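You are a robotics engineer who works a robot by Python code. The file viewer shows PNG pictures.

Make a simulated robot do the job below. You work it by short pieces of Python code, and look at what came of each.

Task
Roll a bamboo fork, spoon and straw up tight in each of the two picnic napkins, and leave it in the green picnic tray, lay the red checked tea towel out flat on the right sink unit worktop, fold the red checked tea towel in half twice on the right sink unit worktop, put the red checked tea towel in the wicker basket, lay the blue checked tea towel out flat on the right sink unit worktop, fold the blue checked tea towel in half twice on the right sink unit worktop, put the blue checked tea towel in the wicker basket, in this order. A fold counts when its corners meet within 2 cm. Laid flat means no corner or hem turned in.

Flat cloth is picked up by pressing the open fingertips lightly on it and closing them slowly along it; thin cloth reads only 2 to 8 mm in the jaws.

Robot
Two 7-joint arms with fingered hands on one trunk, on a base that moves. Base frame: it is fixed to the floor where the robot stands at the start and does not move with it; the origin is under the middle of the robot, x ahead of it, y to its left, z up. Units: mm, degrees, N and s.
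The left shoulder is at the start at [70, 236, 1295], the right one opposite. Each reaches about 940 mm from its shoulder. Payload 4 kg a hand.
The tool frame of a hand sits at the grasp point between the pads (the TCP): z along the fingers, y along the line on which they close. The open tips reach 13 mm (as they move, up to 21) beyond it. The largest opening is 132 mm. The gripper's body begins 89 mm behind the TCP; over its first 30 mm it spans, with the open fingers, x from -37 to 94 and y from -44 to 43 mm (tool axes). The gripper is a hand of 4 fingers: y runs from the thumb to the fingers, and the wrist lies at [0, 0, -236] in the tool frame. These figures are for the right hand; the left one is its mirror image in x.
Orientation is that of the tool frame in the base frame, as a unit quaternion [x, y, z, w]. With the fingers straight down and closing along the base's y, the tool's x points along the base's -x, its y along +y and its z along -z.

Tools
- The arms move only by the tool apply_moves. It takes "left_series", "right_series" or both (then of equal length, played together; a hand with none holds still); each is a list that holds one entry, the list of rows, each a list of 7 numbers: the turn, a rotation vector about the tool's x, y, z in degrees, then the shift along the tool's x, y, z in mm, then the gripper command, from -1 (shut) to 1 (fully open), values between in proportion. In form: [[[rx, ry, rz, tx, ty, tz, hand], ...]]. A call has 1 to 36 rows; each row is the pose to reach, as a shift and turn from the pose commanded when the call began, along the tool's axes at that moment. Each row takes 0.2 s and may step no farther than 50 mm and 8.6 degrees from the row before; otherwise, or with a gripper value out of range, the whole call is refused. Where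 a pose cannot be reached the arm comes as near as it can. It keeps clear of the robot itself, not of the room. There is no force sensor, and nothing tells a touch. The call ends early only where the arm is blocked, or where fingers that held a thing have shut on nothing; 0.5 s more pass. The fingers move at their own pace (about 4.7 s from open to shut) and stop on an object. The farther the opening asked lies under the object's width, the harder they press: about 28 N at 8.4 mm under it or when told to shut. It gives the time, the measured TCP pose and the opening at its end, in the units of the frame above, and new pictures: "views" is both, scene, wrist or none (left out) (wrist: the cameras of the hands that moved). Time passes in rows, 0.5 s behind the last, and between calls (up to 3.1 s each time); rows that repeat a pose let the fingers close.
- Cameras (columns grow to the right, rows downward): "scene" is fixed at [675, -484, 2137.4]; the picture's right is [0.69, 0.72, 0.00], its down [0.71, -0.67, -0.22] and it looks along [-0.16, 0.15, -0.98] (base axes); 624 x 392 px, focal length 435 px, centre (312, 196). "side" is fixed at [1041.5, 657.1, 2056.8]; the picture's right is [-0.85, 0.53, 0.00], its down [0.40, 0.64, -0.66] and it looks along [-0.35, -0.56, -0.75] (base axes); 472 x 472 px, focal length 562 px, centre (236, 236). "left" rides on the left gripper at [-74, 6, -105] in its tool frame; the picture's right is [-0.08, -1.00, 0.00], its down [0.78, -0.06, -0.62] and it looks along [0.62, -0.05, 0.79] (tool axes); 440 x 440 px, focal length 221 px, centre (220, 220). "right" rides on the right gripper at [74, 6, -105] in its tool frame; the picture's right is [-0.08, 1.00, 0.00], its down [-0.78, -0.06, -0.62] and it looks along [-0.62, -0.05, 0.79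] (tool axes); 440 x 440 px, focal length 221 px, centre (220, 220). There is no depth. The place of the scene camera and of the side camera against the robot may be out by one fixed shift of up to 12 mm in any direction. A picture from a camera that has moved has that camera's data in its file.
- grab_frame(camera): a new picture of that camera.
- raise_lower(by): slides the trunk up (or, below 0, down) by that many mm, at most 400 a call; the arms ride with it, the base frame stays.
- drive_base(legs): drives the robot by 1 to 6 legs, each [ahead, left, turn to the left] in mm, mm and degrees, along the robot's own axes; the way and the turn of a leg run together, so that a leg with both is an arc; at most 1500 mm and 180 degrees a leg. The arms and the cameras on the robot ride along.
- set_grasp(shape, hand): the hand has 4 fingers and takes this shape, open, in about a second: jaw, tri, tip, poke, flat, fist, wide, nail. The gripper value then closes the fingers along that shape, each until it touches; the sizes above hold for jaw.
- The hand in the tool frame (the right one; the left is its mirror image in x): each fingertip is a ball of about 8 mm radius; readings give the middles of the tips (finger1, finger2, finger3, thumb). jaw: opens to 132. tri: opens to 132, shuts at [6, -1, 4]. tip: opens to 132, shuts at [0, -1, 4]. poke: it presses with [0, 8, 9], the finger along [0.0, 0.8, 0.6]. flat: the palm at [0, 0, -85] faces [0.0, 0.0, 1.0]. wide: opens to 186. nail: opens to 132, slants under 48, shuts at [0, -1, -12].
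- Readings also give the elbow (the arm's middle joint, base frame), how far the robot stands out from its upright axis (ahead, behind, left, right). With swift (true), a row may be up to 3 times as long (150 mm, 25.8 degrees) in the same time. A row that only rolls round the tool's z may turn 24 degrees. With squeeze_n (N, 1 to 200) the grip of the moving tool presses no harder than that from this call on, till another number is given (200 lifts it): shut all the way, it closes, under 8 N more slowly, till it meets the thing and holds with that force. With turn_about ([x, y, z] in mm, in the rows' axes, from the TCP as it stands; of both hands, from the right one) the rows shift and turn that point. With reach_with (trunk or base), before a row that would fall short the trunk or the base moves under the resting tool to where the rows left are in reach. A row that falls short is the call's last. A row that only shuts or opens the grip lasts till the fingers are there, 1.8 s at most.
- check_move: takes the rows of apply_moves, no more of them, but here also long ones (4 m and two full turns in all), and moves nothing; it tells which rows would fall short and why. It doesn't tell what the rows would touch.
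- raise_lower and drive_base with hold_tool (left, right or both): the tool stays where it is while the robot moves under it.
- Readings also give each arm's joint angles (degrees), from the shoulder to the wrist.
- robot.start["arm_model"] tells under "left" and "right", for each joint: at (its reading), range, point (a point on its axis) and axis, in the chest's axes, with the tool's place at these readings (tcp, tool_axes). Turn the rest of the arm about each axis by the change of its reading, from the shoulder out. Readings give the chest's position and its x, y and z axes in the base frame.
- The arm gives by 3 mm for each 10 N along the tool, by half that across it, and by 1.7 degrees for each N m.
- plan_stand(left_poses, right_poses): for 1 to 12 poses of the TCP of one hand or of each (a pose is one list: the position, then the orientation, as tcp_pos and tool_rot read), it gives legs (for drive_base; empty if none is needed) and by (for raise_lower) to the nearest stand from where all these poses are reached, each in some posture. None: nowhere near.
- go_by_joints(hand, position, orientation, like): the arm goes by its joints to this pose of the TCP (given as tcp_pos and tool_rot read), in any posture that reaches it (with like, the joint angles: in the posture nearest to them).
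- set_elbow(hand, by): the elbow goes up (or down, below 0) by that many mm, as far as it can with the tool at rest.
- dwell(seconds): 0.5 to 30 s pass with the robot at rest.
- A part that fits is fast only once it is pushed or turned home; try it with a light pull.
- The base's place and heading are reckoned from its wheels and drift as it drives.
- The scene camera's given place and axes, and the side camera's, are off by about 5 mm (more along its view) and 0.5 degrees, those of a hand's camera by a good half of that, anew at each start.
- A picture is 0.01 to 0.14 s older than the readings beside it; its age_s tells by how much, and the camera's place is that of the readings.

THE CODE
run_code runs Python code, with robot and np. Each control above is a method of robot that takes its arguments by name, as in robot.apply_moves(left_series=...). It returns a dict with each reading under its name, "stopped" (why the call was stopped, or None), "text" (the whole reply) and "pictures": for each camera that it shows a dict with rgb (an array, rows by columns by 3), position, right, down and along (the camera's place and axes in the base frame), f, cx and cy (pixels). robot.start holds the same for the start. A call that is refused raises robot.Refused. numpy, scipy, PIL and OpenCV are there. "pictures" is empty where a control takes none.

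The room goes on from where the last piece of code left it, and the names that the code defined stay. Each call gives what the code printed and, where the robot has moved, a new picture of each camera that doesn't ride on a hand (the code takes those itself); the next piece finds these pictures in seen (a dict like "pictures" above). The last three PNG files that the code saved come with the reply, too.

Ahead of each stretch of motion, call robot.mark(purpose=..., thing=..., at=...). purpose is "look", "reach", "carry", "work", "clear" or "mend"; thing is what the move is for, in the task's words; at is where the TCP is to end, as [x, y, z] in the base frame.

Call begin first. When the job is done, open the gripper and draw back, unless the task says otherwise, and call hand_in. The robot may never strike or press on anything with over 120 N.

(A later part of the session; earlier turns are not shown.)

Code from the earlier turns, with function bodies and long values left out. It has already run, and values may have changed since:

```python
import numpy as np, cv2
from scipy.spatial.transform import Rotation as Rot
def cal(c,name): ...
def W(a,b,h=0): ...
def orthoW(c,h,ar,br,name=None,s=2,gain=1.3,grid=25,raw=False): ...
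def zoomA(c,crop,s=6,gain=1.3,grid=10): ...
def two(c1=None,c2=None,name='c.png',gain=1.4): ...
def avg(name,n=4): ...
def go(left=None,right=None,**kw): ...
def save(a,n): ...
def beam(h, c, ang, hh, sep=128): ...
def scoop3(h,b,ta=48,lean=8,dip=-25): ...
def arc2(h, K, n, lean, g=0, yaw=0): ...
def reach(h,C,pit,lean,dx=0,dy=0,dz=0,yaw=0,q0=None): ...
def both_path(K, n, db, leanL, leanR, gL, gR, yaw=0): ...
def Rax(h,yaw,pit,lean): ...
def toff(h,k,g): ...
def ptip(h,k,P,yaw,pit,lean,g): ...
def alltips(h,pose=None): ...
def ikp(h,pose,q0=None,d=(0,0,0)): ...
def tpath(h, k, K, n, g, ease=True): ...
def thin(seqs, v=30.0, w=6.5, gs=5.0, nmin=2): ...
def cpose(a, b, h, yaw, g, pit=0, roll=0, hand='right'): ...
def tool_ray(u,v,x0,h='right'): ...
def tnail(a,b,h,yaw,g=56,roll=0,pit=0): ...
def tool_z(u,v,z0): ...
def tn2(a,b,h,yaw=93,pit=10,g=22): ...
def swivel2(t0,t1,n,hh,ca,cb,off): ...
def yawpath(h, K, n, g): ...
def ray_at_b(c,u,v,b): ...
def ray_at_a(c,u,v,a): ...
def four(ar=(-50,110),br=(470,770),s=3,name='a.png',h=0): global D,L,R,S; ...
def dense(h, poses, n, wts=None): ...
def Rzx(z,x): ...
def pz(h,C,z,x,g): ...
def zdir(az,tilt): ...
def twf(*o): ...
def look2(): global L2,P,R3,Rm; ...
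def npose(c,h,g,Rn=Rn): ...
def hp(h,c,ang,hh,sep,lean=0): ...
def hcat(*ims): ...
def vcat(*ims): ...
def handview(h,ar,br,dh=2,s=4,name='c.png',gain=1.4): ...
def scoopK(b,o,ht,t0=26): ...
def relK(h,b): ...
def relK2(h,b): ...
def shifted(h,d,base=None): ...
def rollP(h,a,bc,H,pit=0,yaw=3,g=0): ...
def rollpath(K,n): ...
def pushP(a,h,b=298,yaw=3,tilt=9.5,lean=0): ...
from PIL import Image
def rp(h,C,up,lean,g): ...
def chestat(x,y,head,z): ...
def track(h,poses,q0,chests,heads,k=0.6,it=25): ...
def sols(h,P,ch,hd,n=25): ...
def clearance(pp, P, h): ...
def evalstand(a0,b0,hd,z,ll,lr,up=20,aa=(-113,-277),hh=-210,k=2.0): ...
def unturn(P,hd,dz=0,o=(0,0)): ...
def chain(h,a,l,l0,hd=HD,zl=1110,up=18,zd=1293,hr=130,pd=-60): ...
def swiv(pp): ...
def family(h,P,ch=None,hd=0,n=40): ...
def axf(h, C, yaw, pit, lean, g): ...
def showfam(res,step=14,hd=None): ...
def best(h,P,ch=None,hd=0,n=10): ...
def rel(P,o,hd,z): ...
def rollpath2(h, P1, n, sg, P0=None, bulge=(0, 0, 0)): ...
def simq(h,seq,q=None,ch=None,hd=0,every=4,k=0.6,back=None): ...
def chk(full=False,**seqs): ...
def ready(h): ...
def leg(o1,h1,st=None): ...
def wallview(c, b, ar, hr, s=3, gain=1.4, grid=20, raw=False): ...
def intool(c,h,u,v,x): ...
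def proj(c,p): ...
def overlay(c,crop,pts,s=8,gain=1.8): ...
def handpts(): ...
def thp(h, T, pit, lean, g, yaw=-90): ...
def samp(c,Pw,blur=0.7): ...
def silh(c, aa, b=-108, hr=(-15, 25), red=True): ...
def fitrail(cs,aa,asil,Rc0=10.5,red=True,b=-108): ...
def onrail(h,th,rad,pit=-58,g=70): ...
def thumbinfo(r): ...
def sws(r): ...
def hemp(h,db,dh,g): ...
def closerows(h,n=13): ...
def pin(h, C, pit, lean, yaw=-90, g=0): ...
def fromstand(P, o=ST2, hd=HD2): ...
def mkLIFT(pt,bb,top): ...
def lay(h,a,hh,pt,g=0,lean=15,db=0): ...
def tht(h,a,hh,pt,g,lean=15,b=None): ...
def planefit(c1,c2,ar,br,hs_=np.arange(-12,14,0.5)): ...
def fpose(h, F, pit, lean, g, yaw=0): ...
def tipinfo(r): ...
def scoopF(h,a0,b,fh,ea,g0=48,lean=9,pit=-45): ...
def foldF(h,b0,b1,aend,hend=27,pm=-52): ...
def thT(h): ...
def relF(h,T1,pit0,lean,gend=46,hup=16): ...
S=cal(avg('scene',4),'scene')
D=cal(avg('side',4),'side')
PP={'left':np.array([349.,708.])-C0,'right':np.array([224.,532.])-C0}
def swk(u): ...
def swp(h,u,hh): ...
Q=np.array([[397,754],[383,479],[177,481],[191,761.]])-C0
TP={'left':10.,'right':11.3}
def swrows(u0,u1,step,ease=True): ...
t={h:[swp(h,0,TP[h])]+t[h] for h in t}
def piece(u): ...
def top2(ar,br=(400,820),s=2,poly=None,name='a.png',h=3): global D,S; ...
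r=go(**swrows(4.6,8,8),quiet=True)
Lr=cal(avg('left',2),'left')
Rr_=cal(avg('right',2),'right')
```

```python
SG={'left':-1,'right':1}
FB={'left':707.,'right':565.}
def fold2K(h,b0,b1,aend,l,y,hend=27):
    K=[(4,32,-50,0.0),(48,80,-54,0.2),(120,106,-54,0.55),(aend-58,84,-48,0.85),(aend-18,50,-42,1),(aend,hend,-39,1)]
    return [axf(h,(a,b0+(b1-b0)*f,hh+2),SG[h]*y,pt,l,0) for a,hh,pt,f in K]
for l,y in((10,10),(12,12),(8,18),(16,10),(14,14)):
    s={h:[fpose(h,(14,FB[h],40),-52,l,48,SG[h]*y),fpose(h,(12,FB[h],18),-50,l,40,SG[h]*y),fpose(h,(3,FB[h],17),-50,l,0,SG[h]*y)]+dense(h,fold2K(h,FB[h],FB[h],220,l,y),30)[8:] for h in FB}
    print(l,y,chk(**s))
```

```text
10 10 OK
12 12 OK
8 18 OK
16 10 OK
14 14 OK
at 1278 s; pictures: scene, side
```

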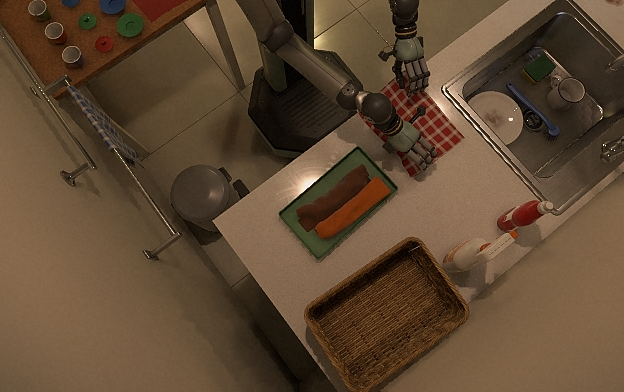

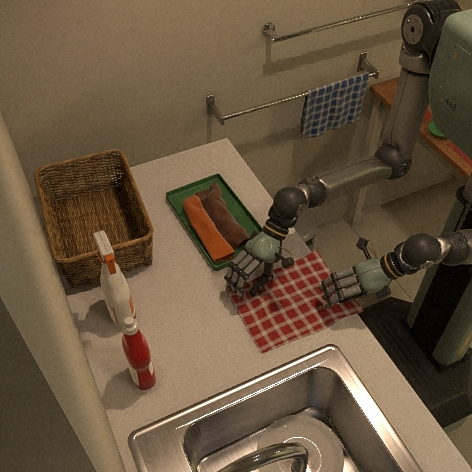

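```python
L2_,Y2=10,14
def f2(h,F,g,pit=-50): return fpose(h,F,pit,L2_,g,SG[h]*Y2)
s={}
for h,d in(('left',7),('right',10)):
    s[h]=[shifted(h,(-d*f,0,0)) for f in(0.35,0.75,1)]
r=go(**s,quiet=True)
robot.mark(purpose='reach',thing='red checked tea towel',at=[float(x) for x in W(-3,636,8).round()])
s={'left':dense('left',[shifted('left',(-3,1,14)),f2('left',(20,703,72),46,-47),f2('left',(4,706,52),46),f2('left',(5,706,24),46),f2('left',(9,706,18),36)],150,wts=[1,2.5,2.5,2,1.2]),
   'right':dense('right',[shifted('right',(-6,0,17)),f2('right',(90,568,82),46,-47),f2('right',(6,567,56),46),f2('right',(6,567,25),46),f2('right',(11,567,18.5),36)],150,wts=[1,2.5,2.5,2,1.2])}
r=go(**thin(s,v=18,w=4),quiet=True); tipinfo(r); top2((-60,320))
Lr=cal(avg('left',2),'left'); Rr_=cal(avg('right',2),'right'); two(Rr_,Lr)
```

```text
left [[1.2, 684.3, 20.6], [8.7, 704.3, 18.6], [17.4, 727.1, 16.5], [-26.6, 714.3, -22.1]] gap 37.0 
    tool [[-22.7, 26.1, 5.9], [-1.2, 26.2, 5.4], [23.3, 26.4, 4.8], [-0.4, -28.6, 3.4]] err [-0.3 -0.4  0.7]
right [[2.6, 590.1, 20.8], [11.5, 568.8, 19.1], [20.0, 547.3, 16.2], [-24.7, 559.8, -21.6]] gap 37.4 
    tool [[23.3, 26.2, 5.5], [0.2, 27.2, 5.4], [-23.1, 26.9, 5.6], [0.7, -28.0, 3.1]] err [-0.4  1.3 -0. ]
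at 1283 s; pictures: scene, side, a.png, c.png
```

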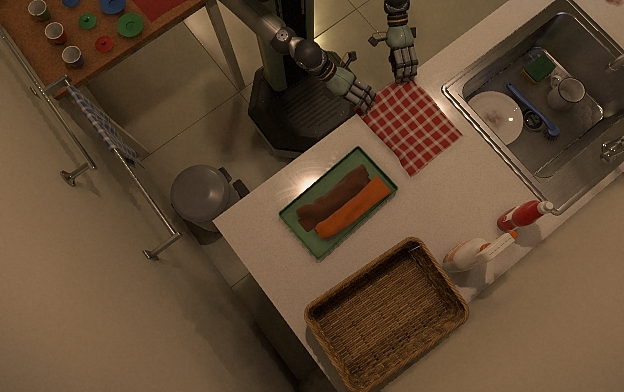

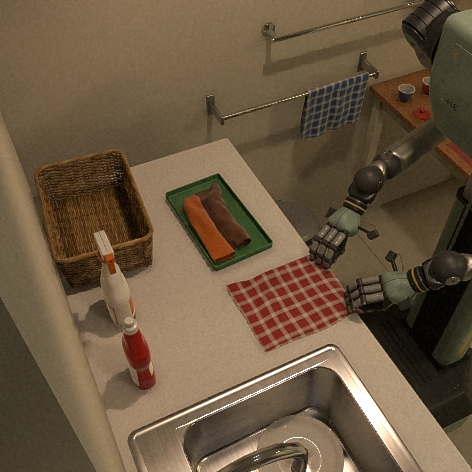

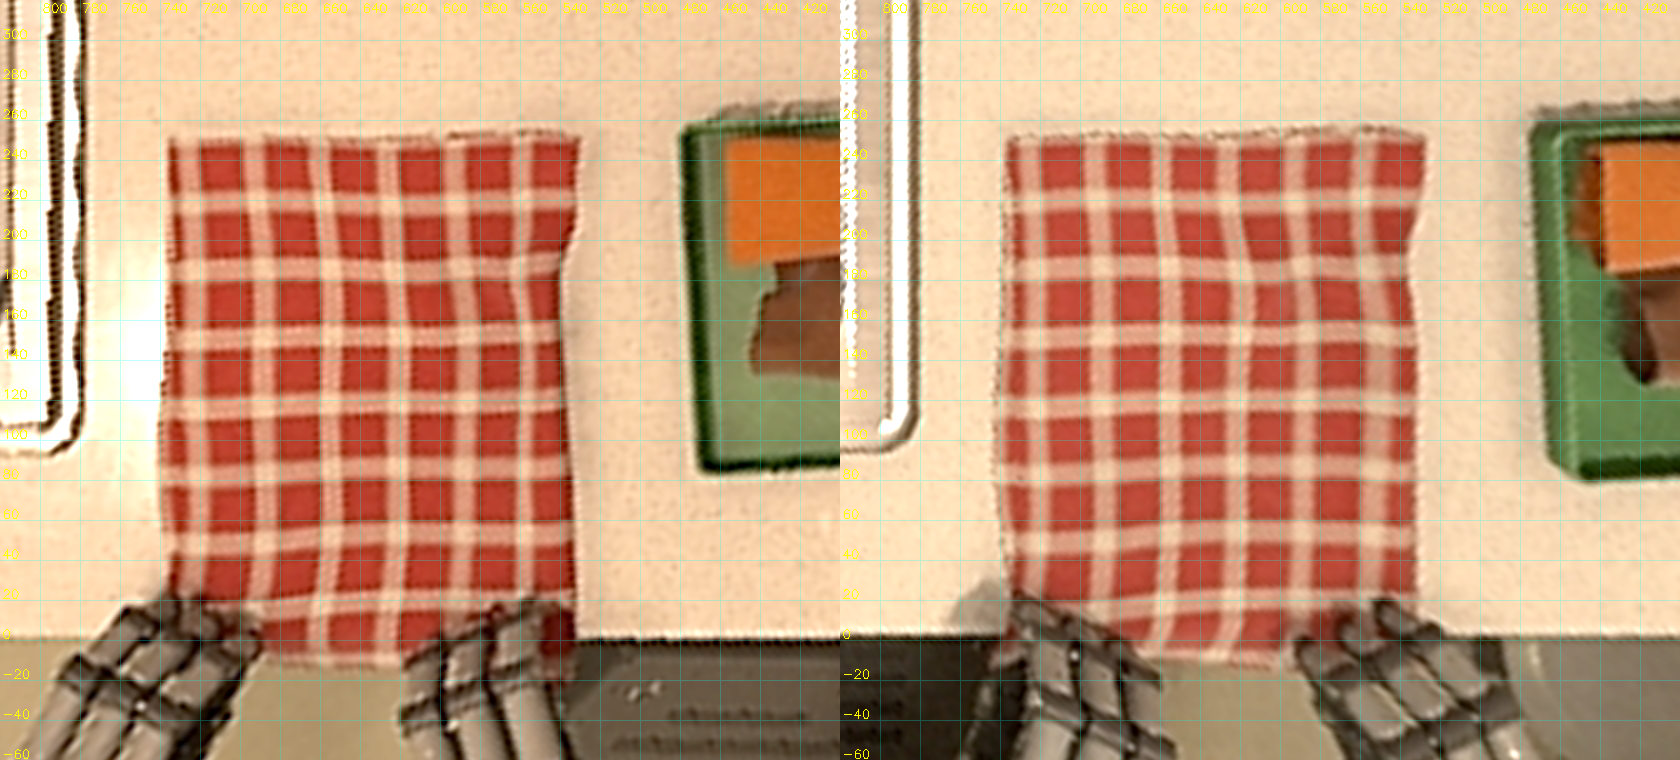

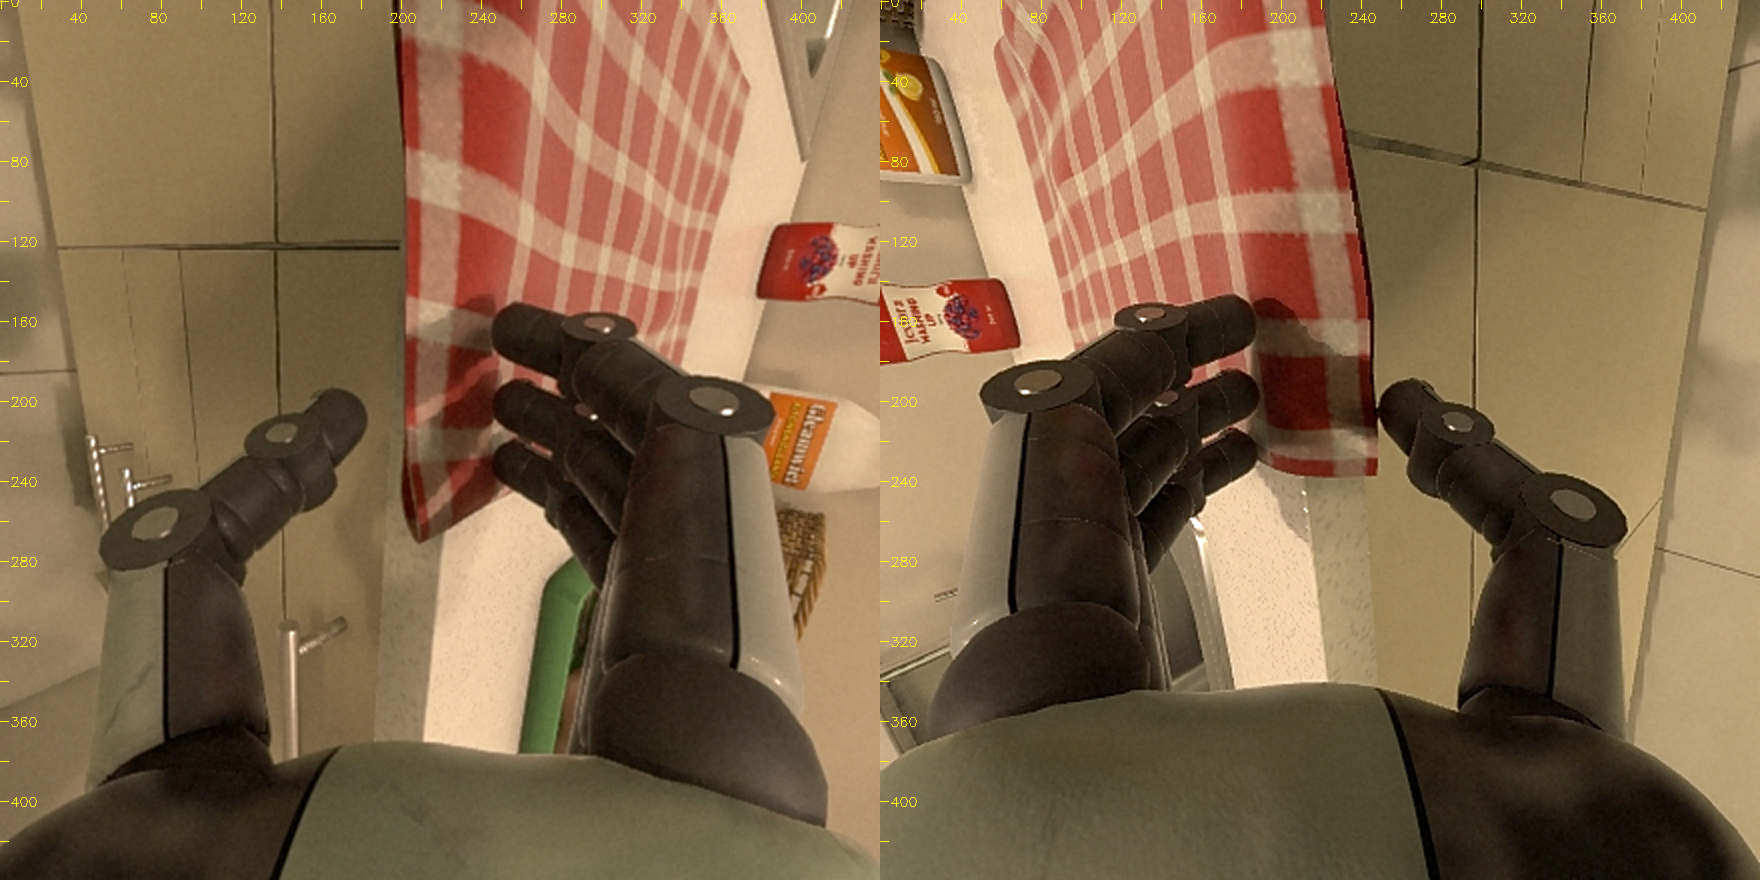

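```python
def t2(h,T,g,pit=-50): return thp(h,T,pit,L2_,g,SG[h]*Y2)
def underpinch(h,bT,ea):
    K=[(-20,-22.5,35),(-14,-21,32.5),(-11.5,-17,27.5),(-11,-12.5,22),(-11,-8,16.5),(-10.5,-3.5,11),(-10,1,5.5),(-9.5,5,0),(-9,7,0),(-9,7,0),(-9,7,0)]
    return [t2(h,(a+ea,bT+SG[h]*i*0.3,hh),g) for i,(a,hh,g) in enumerate(K)]
r=go(left=underpinch('left',710,-1.5),right=underpinch('right',561,1.5),quiet=True,squeeze_n=11); tipinfo(r); top2((-60,320))
Lr=cal(avg('left',2),'left'); Rr_=cal(avg('right',2),'right')
Image.fromarray(hcat(zoomA(Rr_,(110,110,290,290),5,1.5),zoomA(Lr,(150,110,330,290),5,1.5))).save('c.png')
```

```text
left [[-9.7, 683.0, 24.0], [2.7, 702.9, 22.5], [7.5, 726.1, 18.3], [-11.2, 707.2, 11.6]] gap 5.9 
    tool [[-23.4, 7.1, 2.5], [-0.3, 10.6, 5.1], [23.4, 6.8, 3.0], [-0.2, -7.1, 0.9]] err [-0.3 -0.2  0.4]
right [[-7.4, 588.4, 17.1], [5.7, 568.8, 19.2], [11.0, 546.3, 12.5], [-7.6, 565.0, 5.7]] gap 0.0 
    tool [[23.1, 1.4, 6.0], [0.4, 8.2, 6.9], [-23.0, 2.8, 7.0], [0.3, -11.1, 5.0]] err [0.  0.6 0.1]
at 1287 s; pictures: scene, side, a.png, c.png
```

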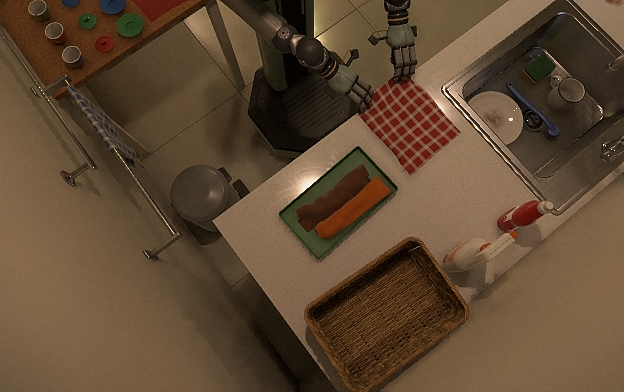

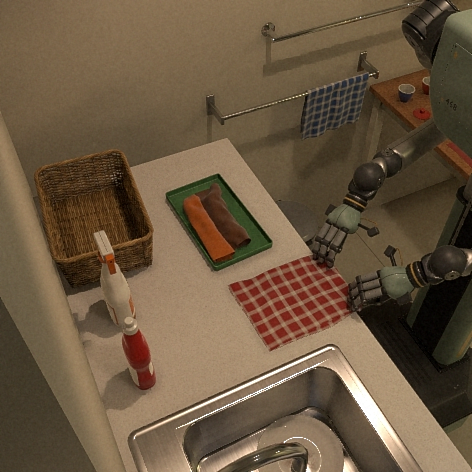

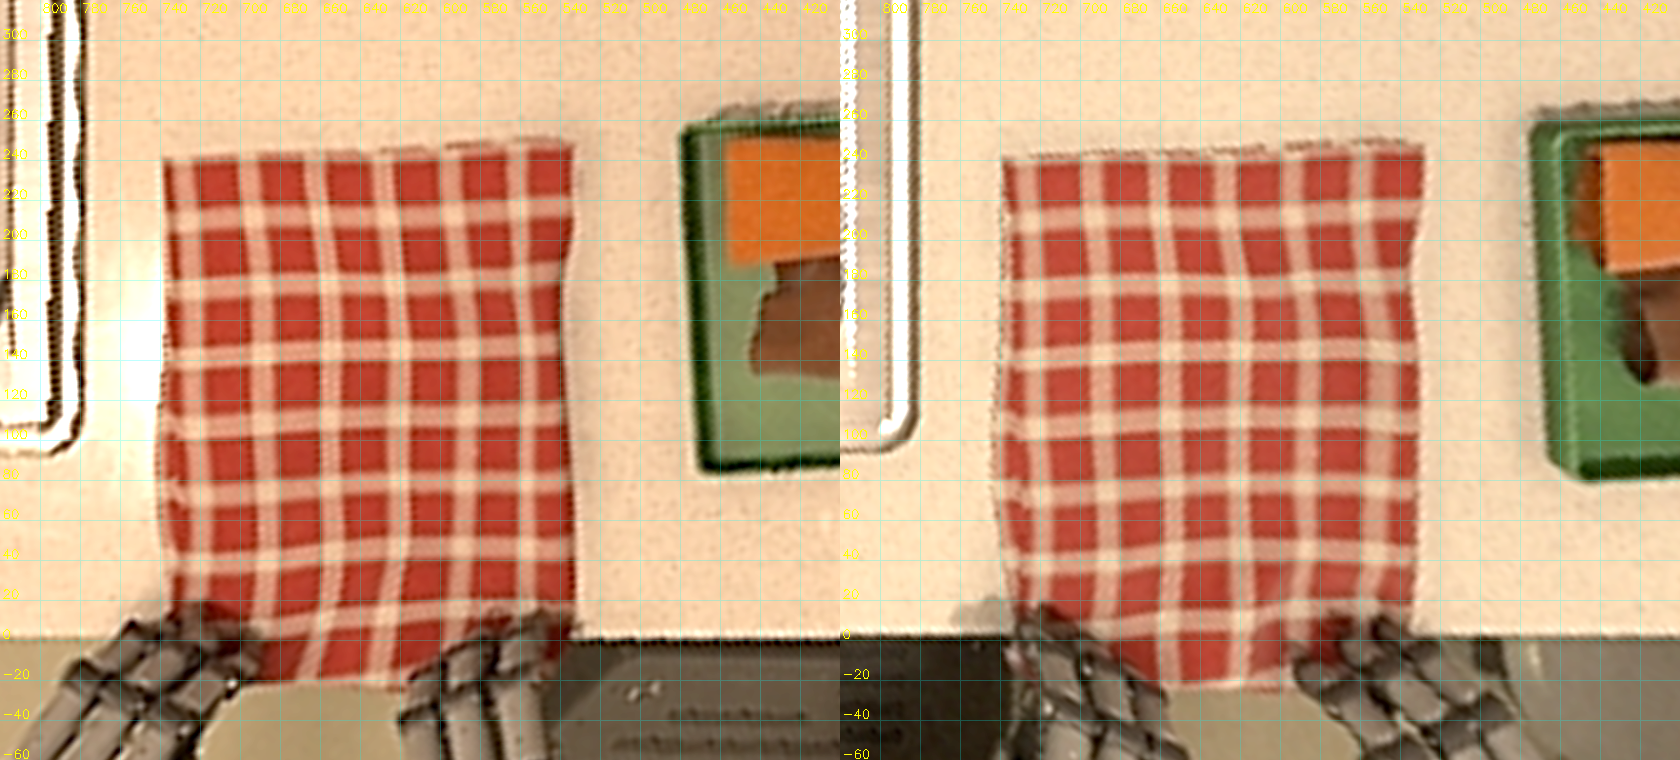

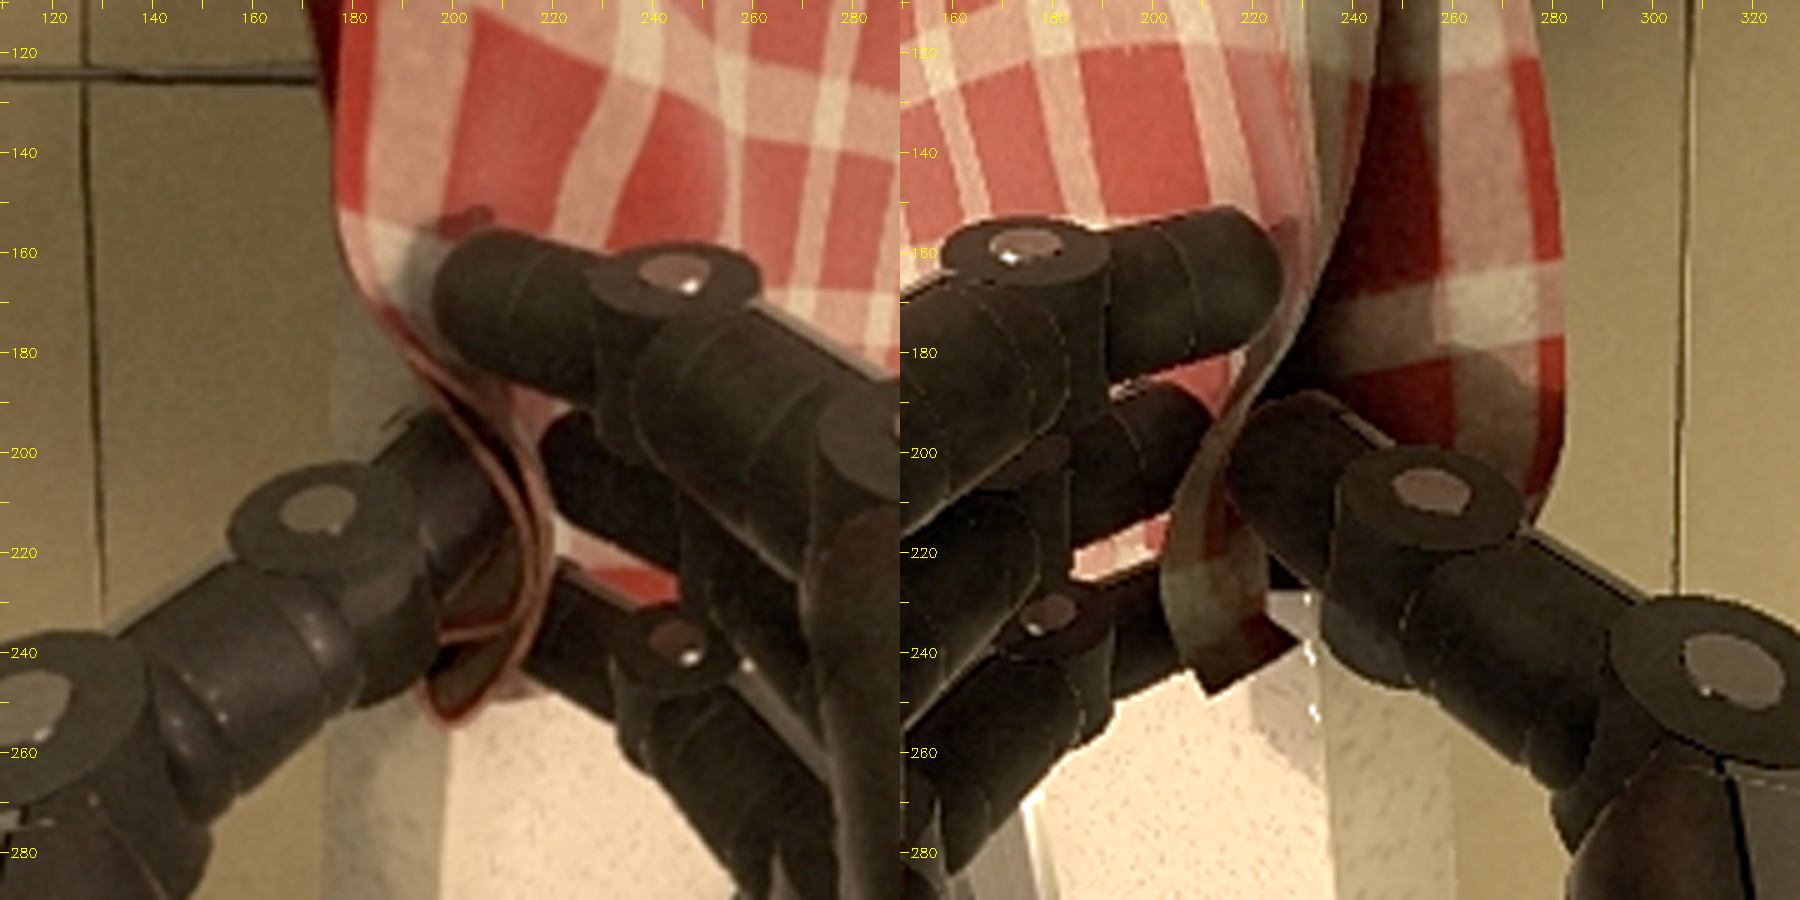

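```python
robot.mark(purpose='mend',thing='red checked tea towel',at=[float(x) for x in W(-3,706,10).round()])
K=[(-12,8,5.5),(-17,7,11),(-28,6,16.5),(-40,3,22),(-47,-4,27.5),(-49,-13,33),(-49,-22,38.5),(-47,-28,44),(-43,-33,49.5),(-35,-37,55),(-24,-37,55),(-16,-36,54)]
r=go(left=[t2('left',(a,709,hh),g) for a,hh,g in K],quiet=True); tipinfo(r)
Lr=cal(avg('left',2),'left'); Rr_=cal(avg('right',2),'right'); two(Rr_,Lr)
```

```text
left [[1.8, 671.0, 26.6], [11.5, 693.2, 24.3], [-4.8, 721.7, 9.3], [-31.9, 703.7, -26.3]] gap 45.8 
    tool [[-23.6, 32.8, 4.6], [0.7, 33.7, 5.2], [22.8, 7.5, -6.3], [0.1, -33.8, 3.6]] err [-17.7  -5.1   7. ]
right [[-17.9, 585.6, 17.2], [2.6, 568.6, 21.8], [2.7, 544.3, 12.9], [-10.8, 564.4, 9.9]] gap 0.0 
    tool [[23.0, -3.4, 2.4], [0.3, 10.1, 7.8], [-23.2, -0.5, 5.0], [0.0, -8.0, 4.5]] err [-4.9 -0.1  1.7]
at 1290 s; pictures: scene, side, c.png
```

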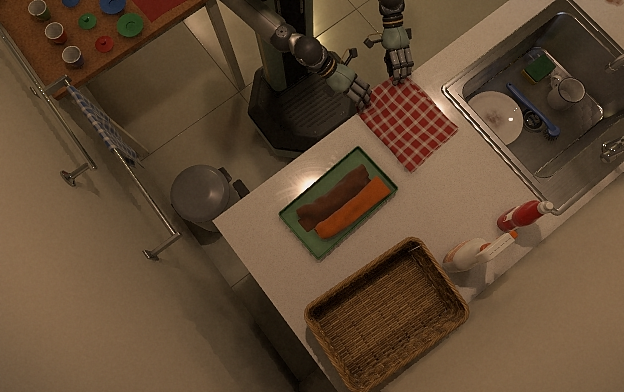

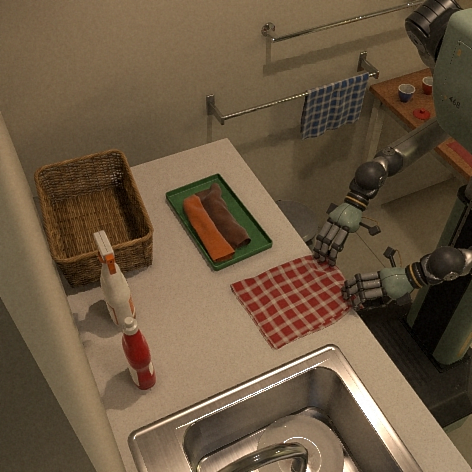

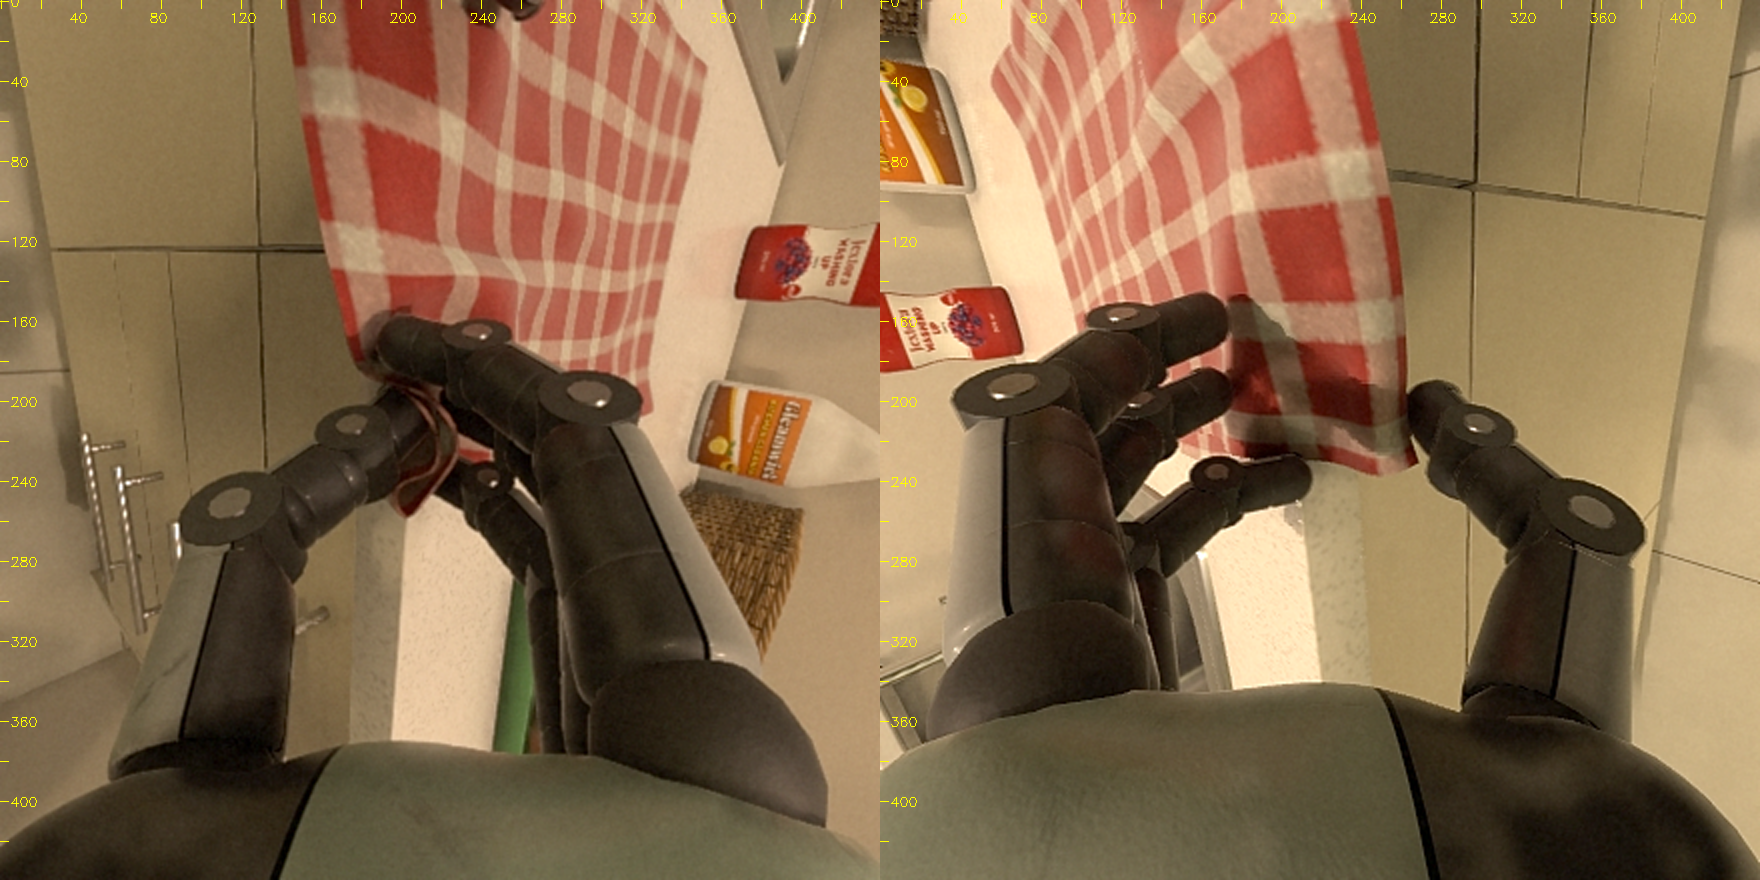

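```python
seq=[t2('left',(-30,709,-27),54),t2('left',(-44,709,-20),54),t2('left',(-50,709,-18),54),t2('left',(-50,709,-20),54)]
r=go(left=seq,quiet=True); tipinfo(r); print(r['robot x, y, heading'],r['chest position']); top2((-80,300))
Lr=cal(avg('left',2),'left'); Rr_=cal(avg('right',2),'right'); two(Rr_,Lr)
```

```text
left [[-13.7, 675.8, 39.1], [-4.8, 696.8, 36.4], [4.0, 718.6, 33.9], [-50.4, 708.9, -18.2]] gap 53.7 
    tool [[-23.4, 35.2, 4.3], [-0.4, 35.5, 4.8], [23.2, 35.7, 4.7], [0.3, -36.6, 3.7]] err [-0.4 -0.3  1.3]
right [[-11.6, 588.0, 16.6], [6.6, 570.0, 20.7], [6.7, 545.7, 11.8], [-6.9, 565.8, 8.9]] gap 0.0 
    tool [[23.1, -1.6, 4.1], [0.3, 10.1, 7.8], [-23.2, -0.5, 5.0], [0.0, -8.0, 4.5]] err [-1.   1.3  0.7]
[-9.5, 106.9, -6.4] [-8.8, 106.5, 1401.6]
at 1292 s; pictures: scene, side, a.png, c.png
```

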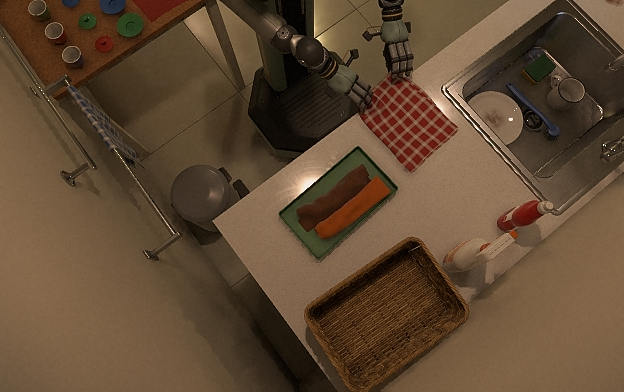

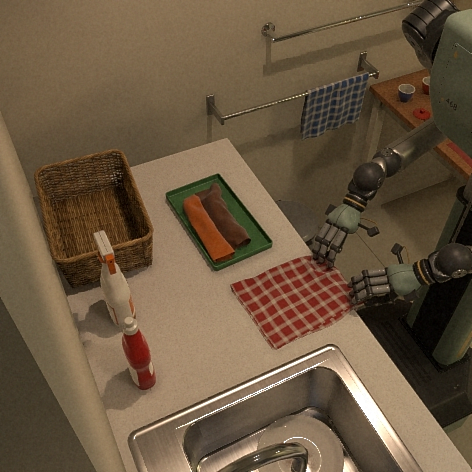

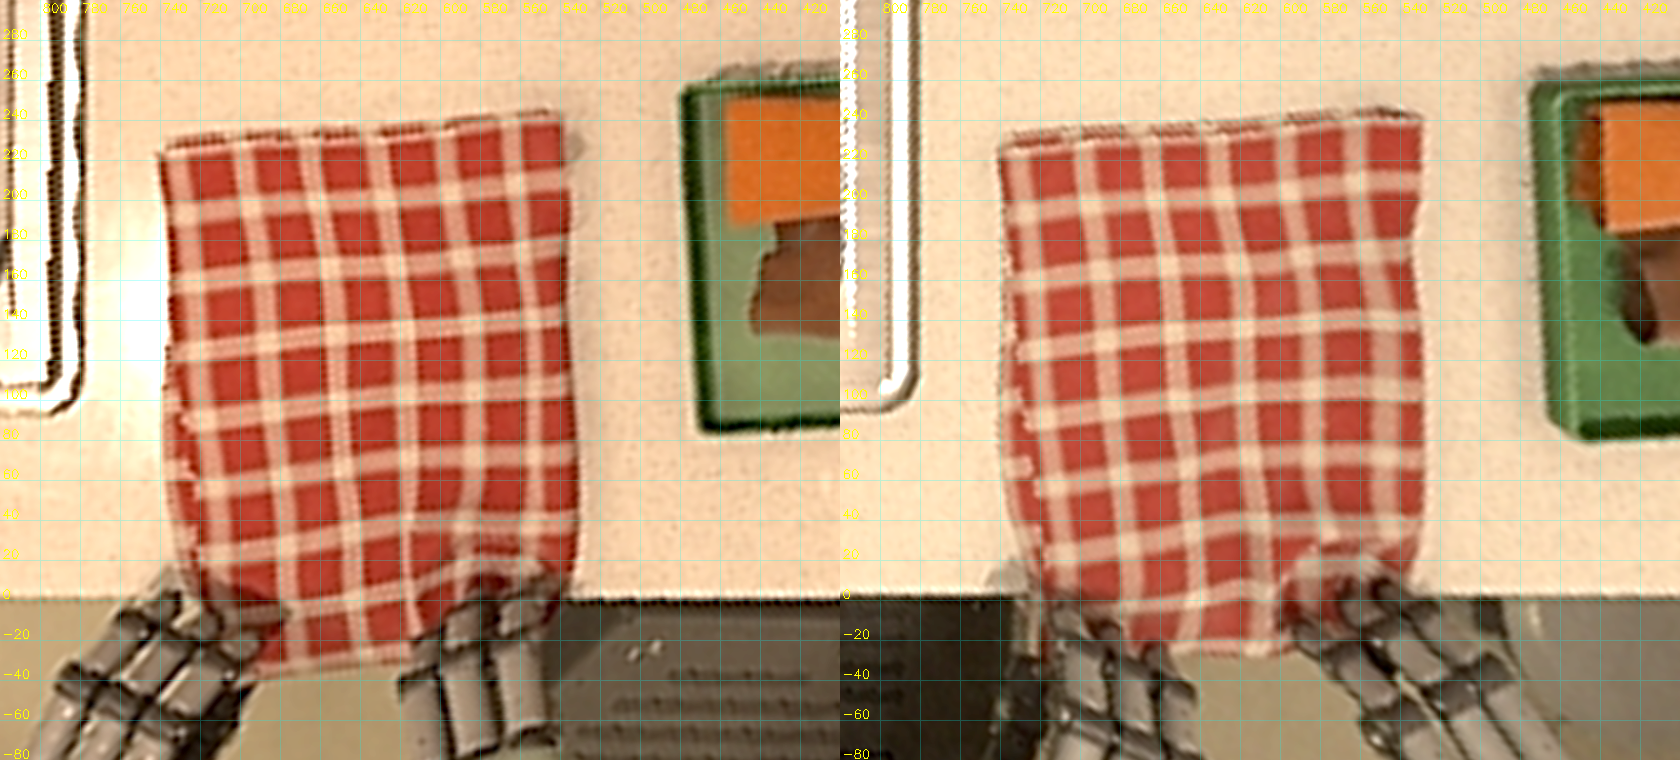

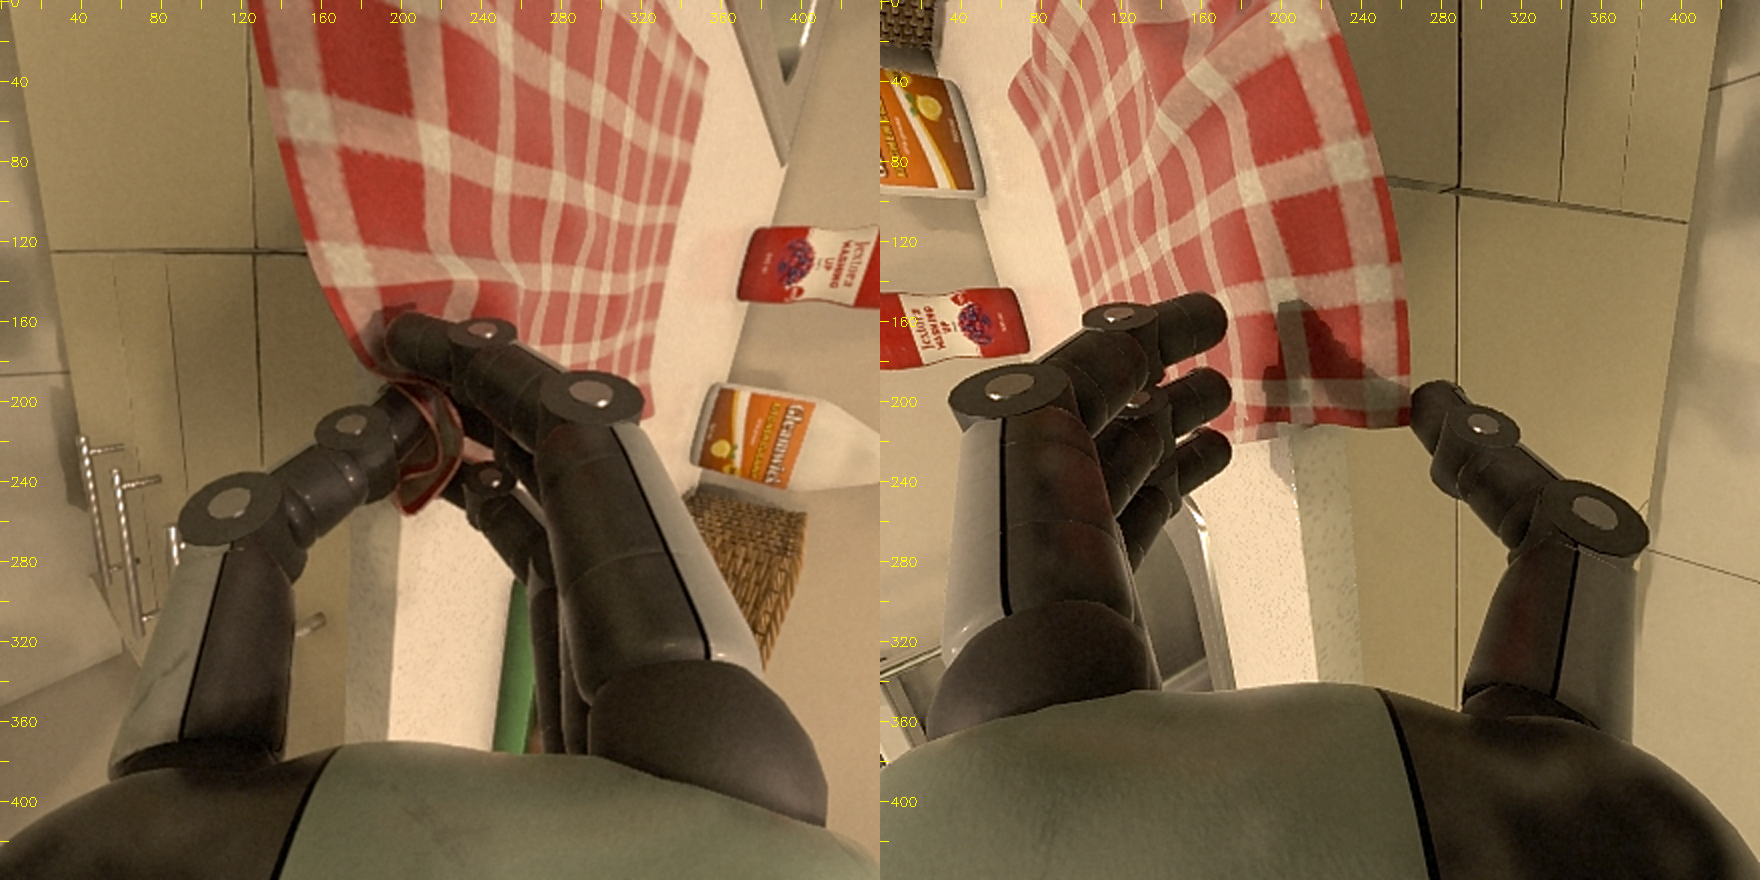

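```python
K=[(-54,-22,59.5),(-56,-25,65),(-57,-28,70.5),(-57,-31,76),(-57,-34,78),(-56,-41,78),(-50,-47,78),(-38,-48,78),(-25,-48,78),(-16,-46,77),(-14,-41,72),(-14,-36,66.5),(-14,-31,61),(-14,-26,55.5),(-14.5,-21,50),(-15,-16,44.5),(-16,-11,39)]
r=go(left=[t2('left',(a,706,hh),g) for a,hh,g in K],quiet=True); tipinfo(r)
Lr=cal(avg('left',2),'left'); Rr_=cal(avg('right',2),'right'); two(Rr_,Lr)
```

```text
left [[12.6, 675.4, 36.0], [21.0, 697.0, 33.0], [29.2, 718.0, 31.3], [-16.9, 705.8, -10.6]] gap 40.0 
    tool [[-22.9, 28.5, 5.2], [0.5, 28.1, 5.3], [23.1, 28.7, 4.6], [-0.2, -30.3, 3.7]] err [-0.  -0.1  0.8]
right [[-14.3, 586.9, 16.3], [7.0, 569.9, 20.6], [7.1, 545.5, 11.7], [-6.1, 565.7, 9.3]] gap 0.0 
    tool [[23.4, -3.8, 1.8], [0.3, 10.1, 7.8], [-23.2, -0.5, 5.0], [0.0, -7.4, 4.4]] err [-0.5  1.1  0.6]
at 1296 s; pictures: scene, side, c.png
```

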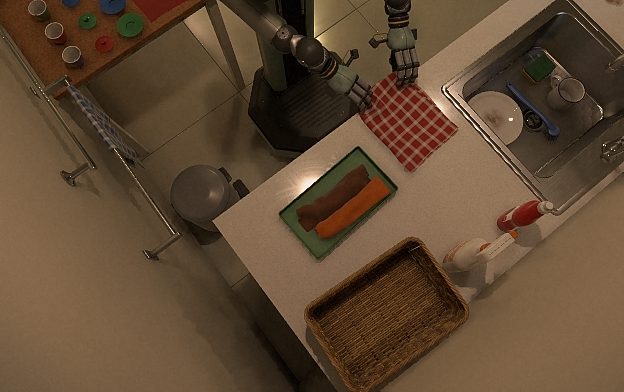

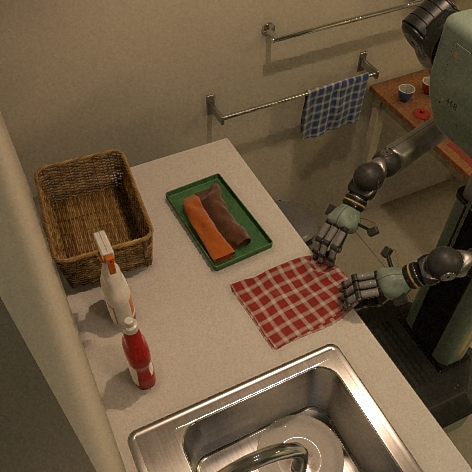

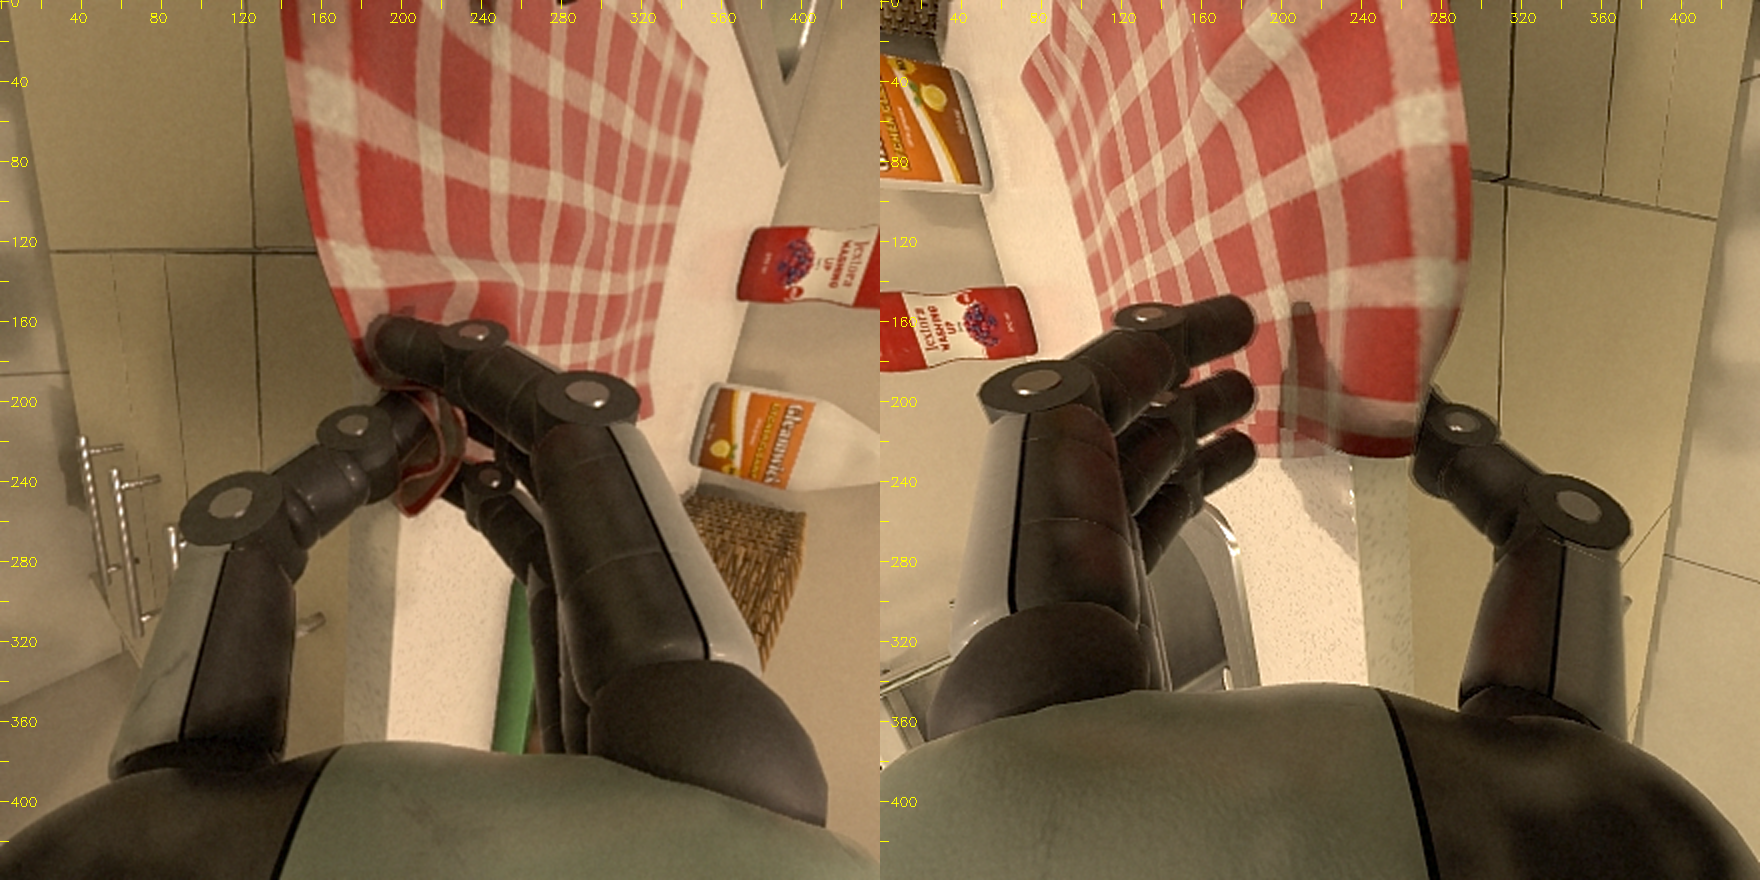

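```python
K=[(-17,705,-7,33.5),(-18,705,-3,28),(-19,704,1,22.5),(-20,704,4,17),(-21,703,7,11.5),(-22,703,9.5,6),(-22,703,11,0),(-22,703,11,0),(-22,703,11,0),(-22,703,11,0)]
r=go(left=[t2('left',(a,b,hh),g) for a,b,hh,g in K],quiet=True); tipinfo(r); top2((-80,300))
Lr=cal(avg('left',3),'left'); Rr_=cal(avg('right',3),'right')
Image.fromarray(hcat(zoomA(Rr_,(110,110,290,290),5,1.7),zoomA(Lr,(150,110,330,290),5,1.7))).save('c.png')
```

```text
left [[-25.2, 679.9, 21.4], [-8.6, 699.0, 23.5], [-8.5, 722.3, 15.5], [-21.9, 702.3, 11.5]] gap 0.0 
    tool [[-23.2, -1.0, 4.1], [0.3, 8.1, 7.5], [22.7, -1.6, 4.4], [-0.2, -9.9, 4.8]] err [-0.4 -0.2  0.9]
right [[-14.4, 586.9, 16.3], [6.9, 569.9, 20.6], [7.0, 545.5, 11.7], [-6.2, 565.7, 9.3]] gap 0.0 
    tool [[23.4, -3.8, 1.8], [0.3, 10.1, 7.8], [-23.2, -0.5, 5.0], [0.0, -7.4, 4.4]] err [-0.6  1.1  0.6]
at 1298 s; pictures: scene, side, a.png, c.png
```

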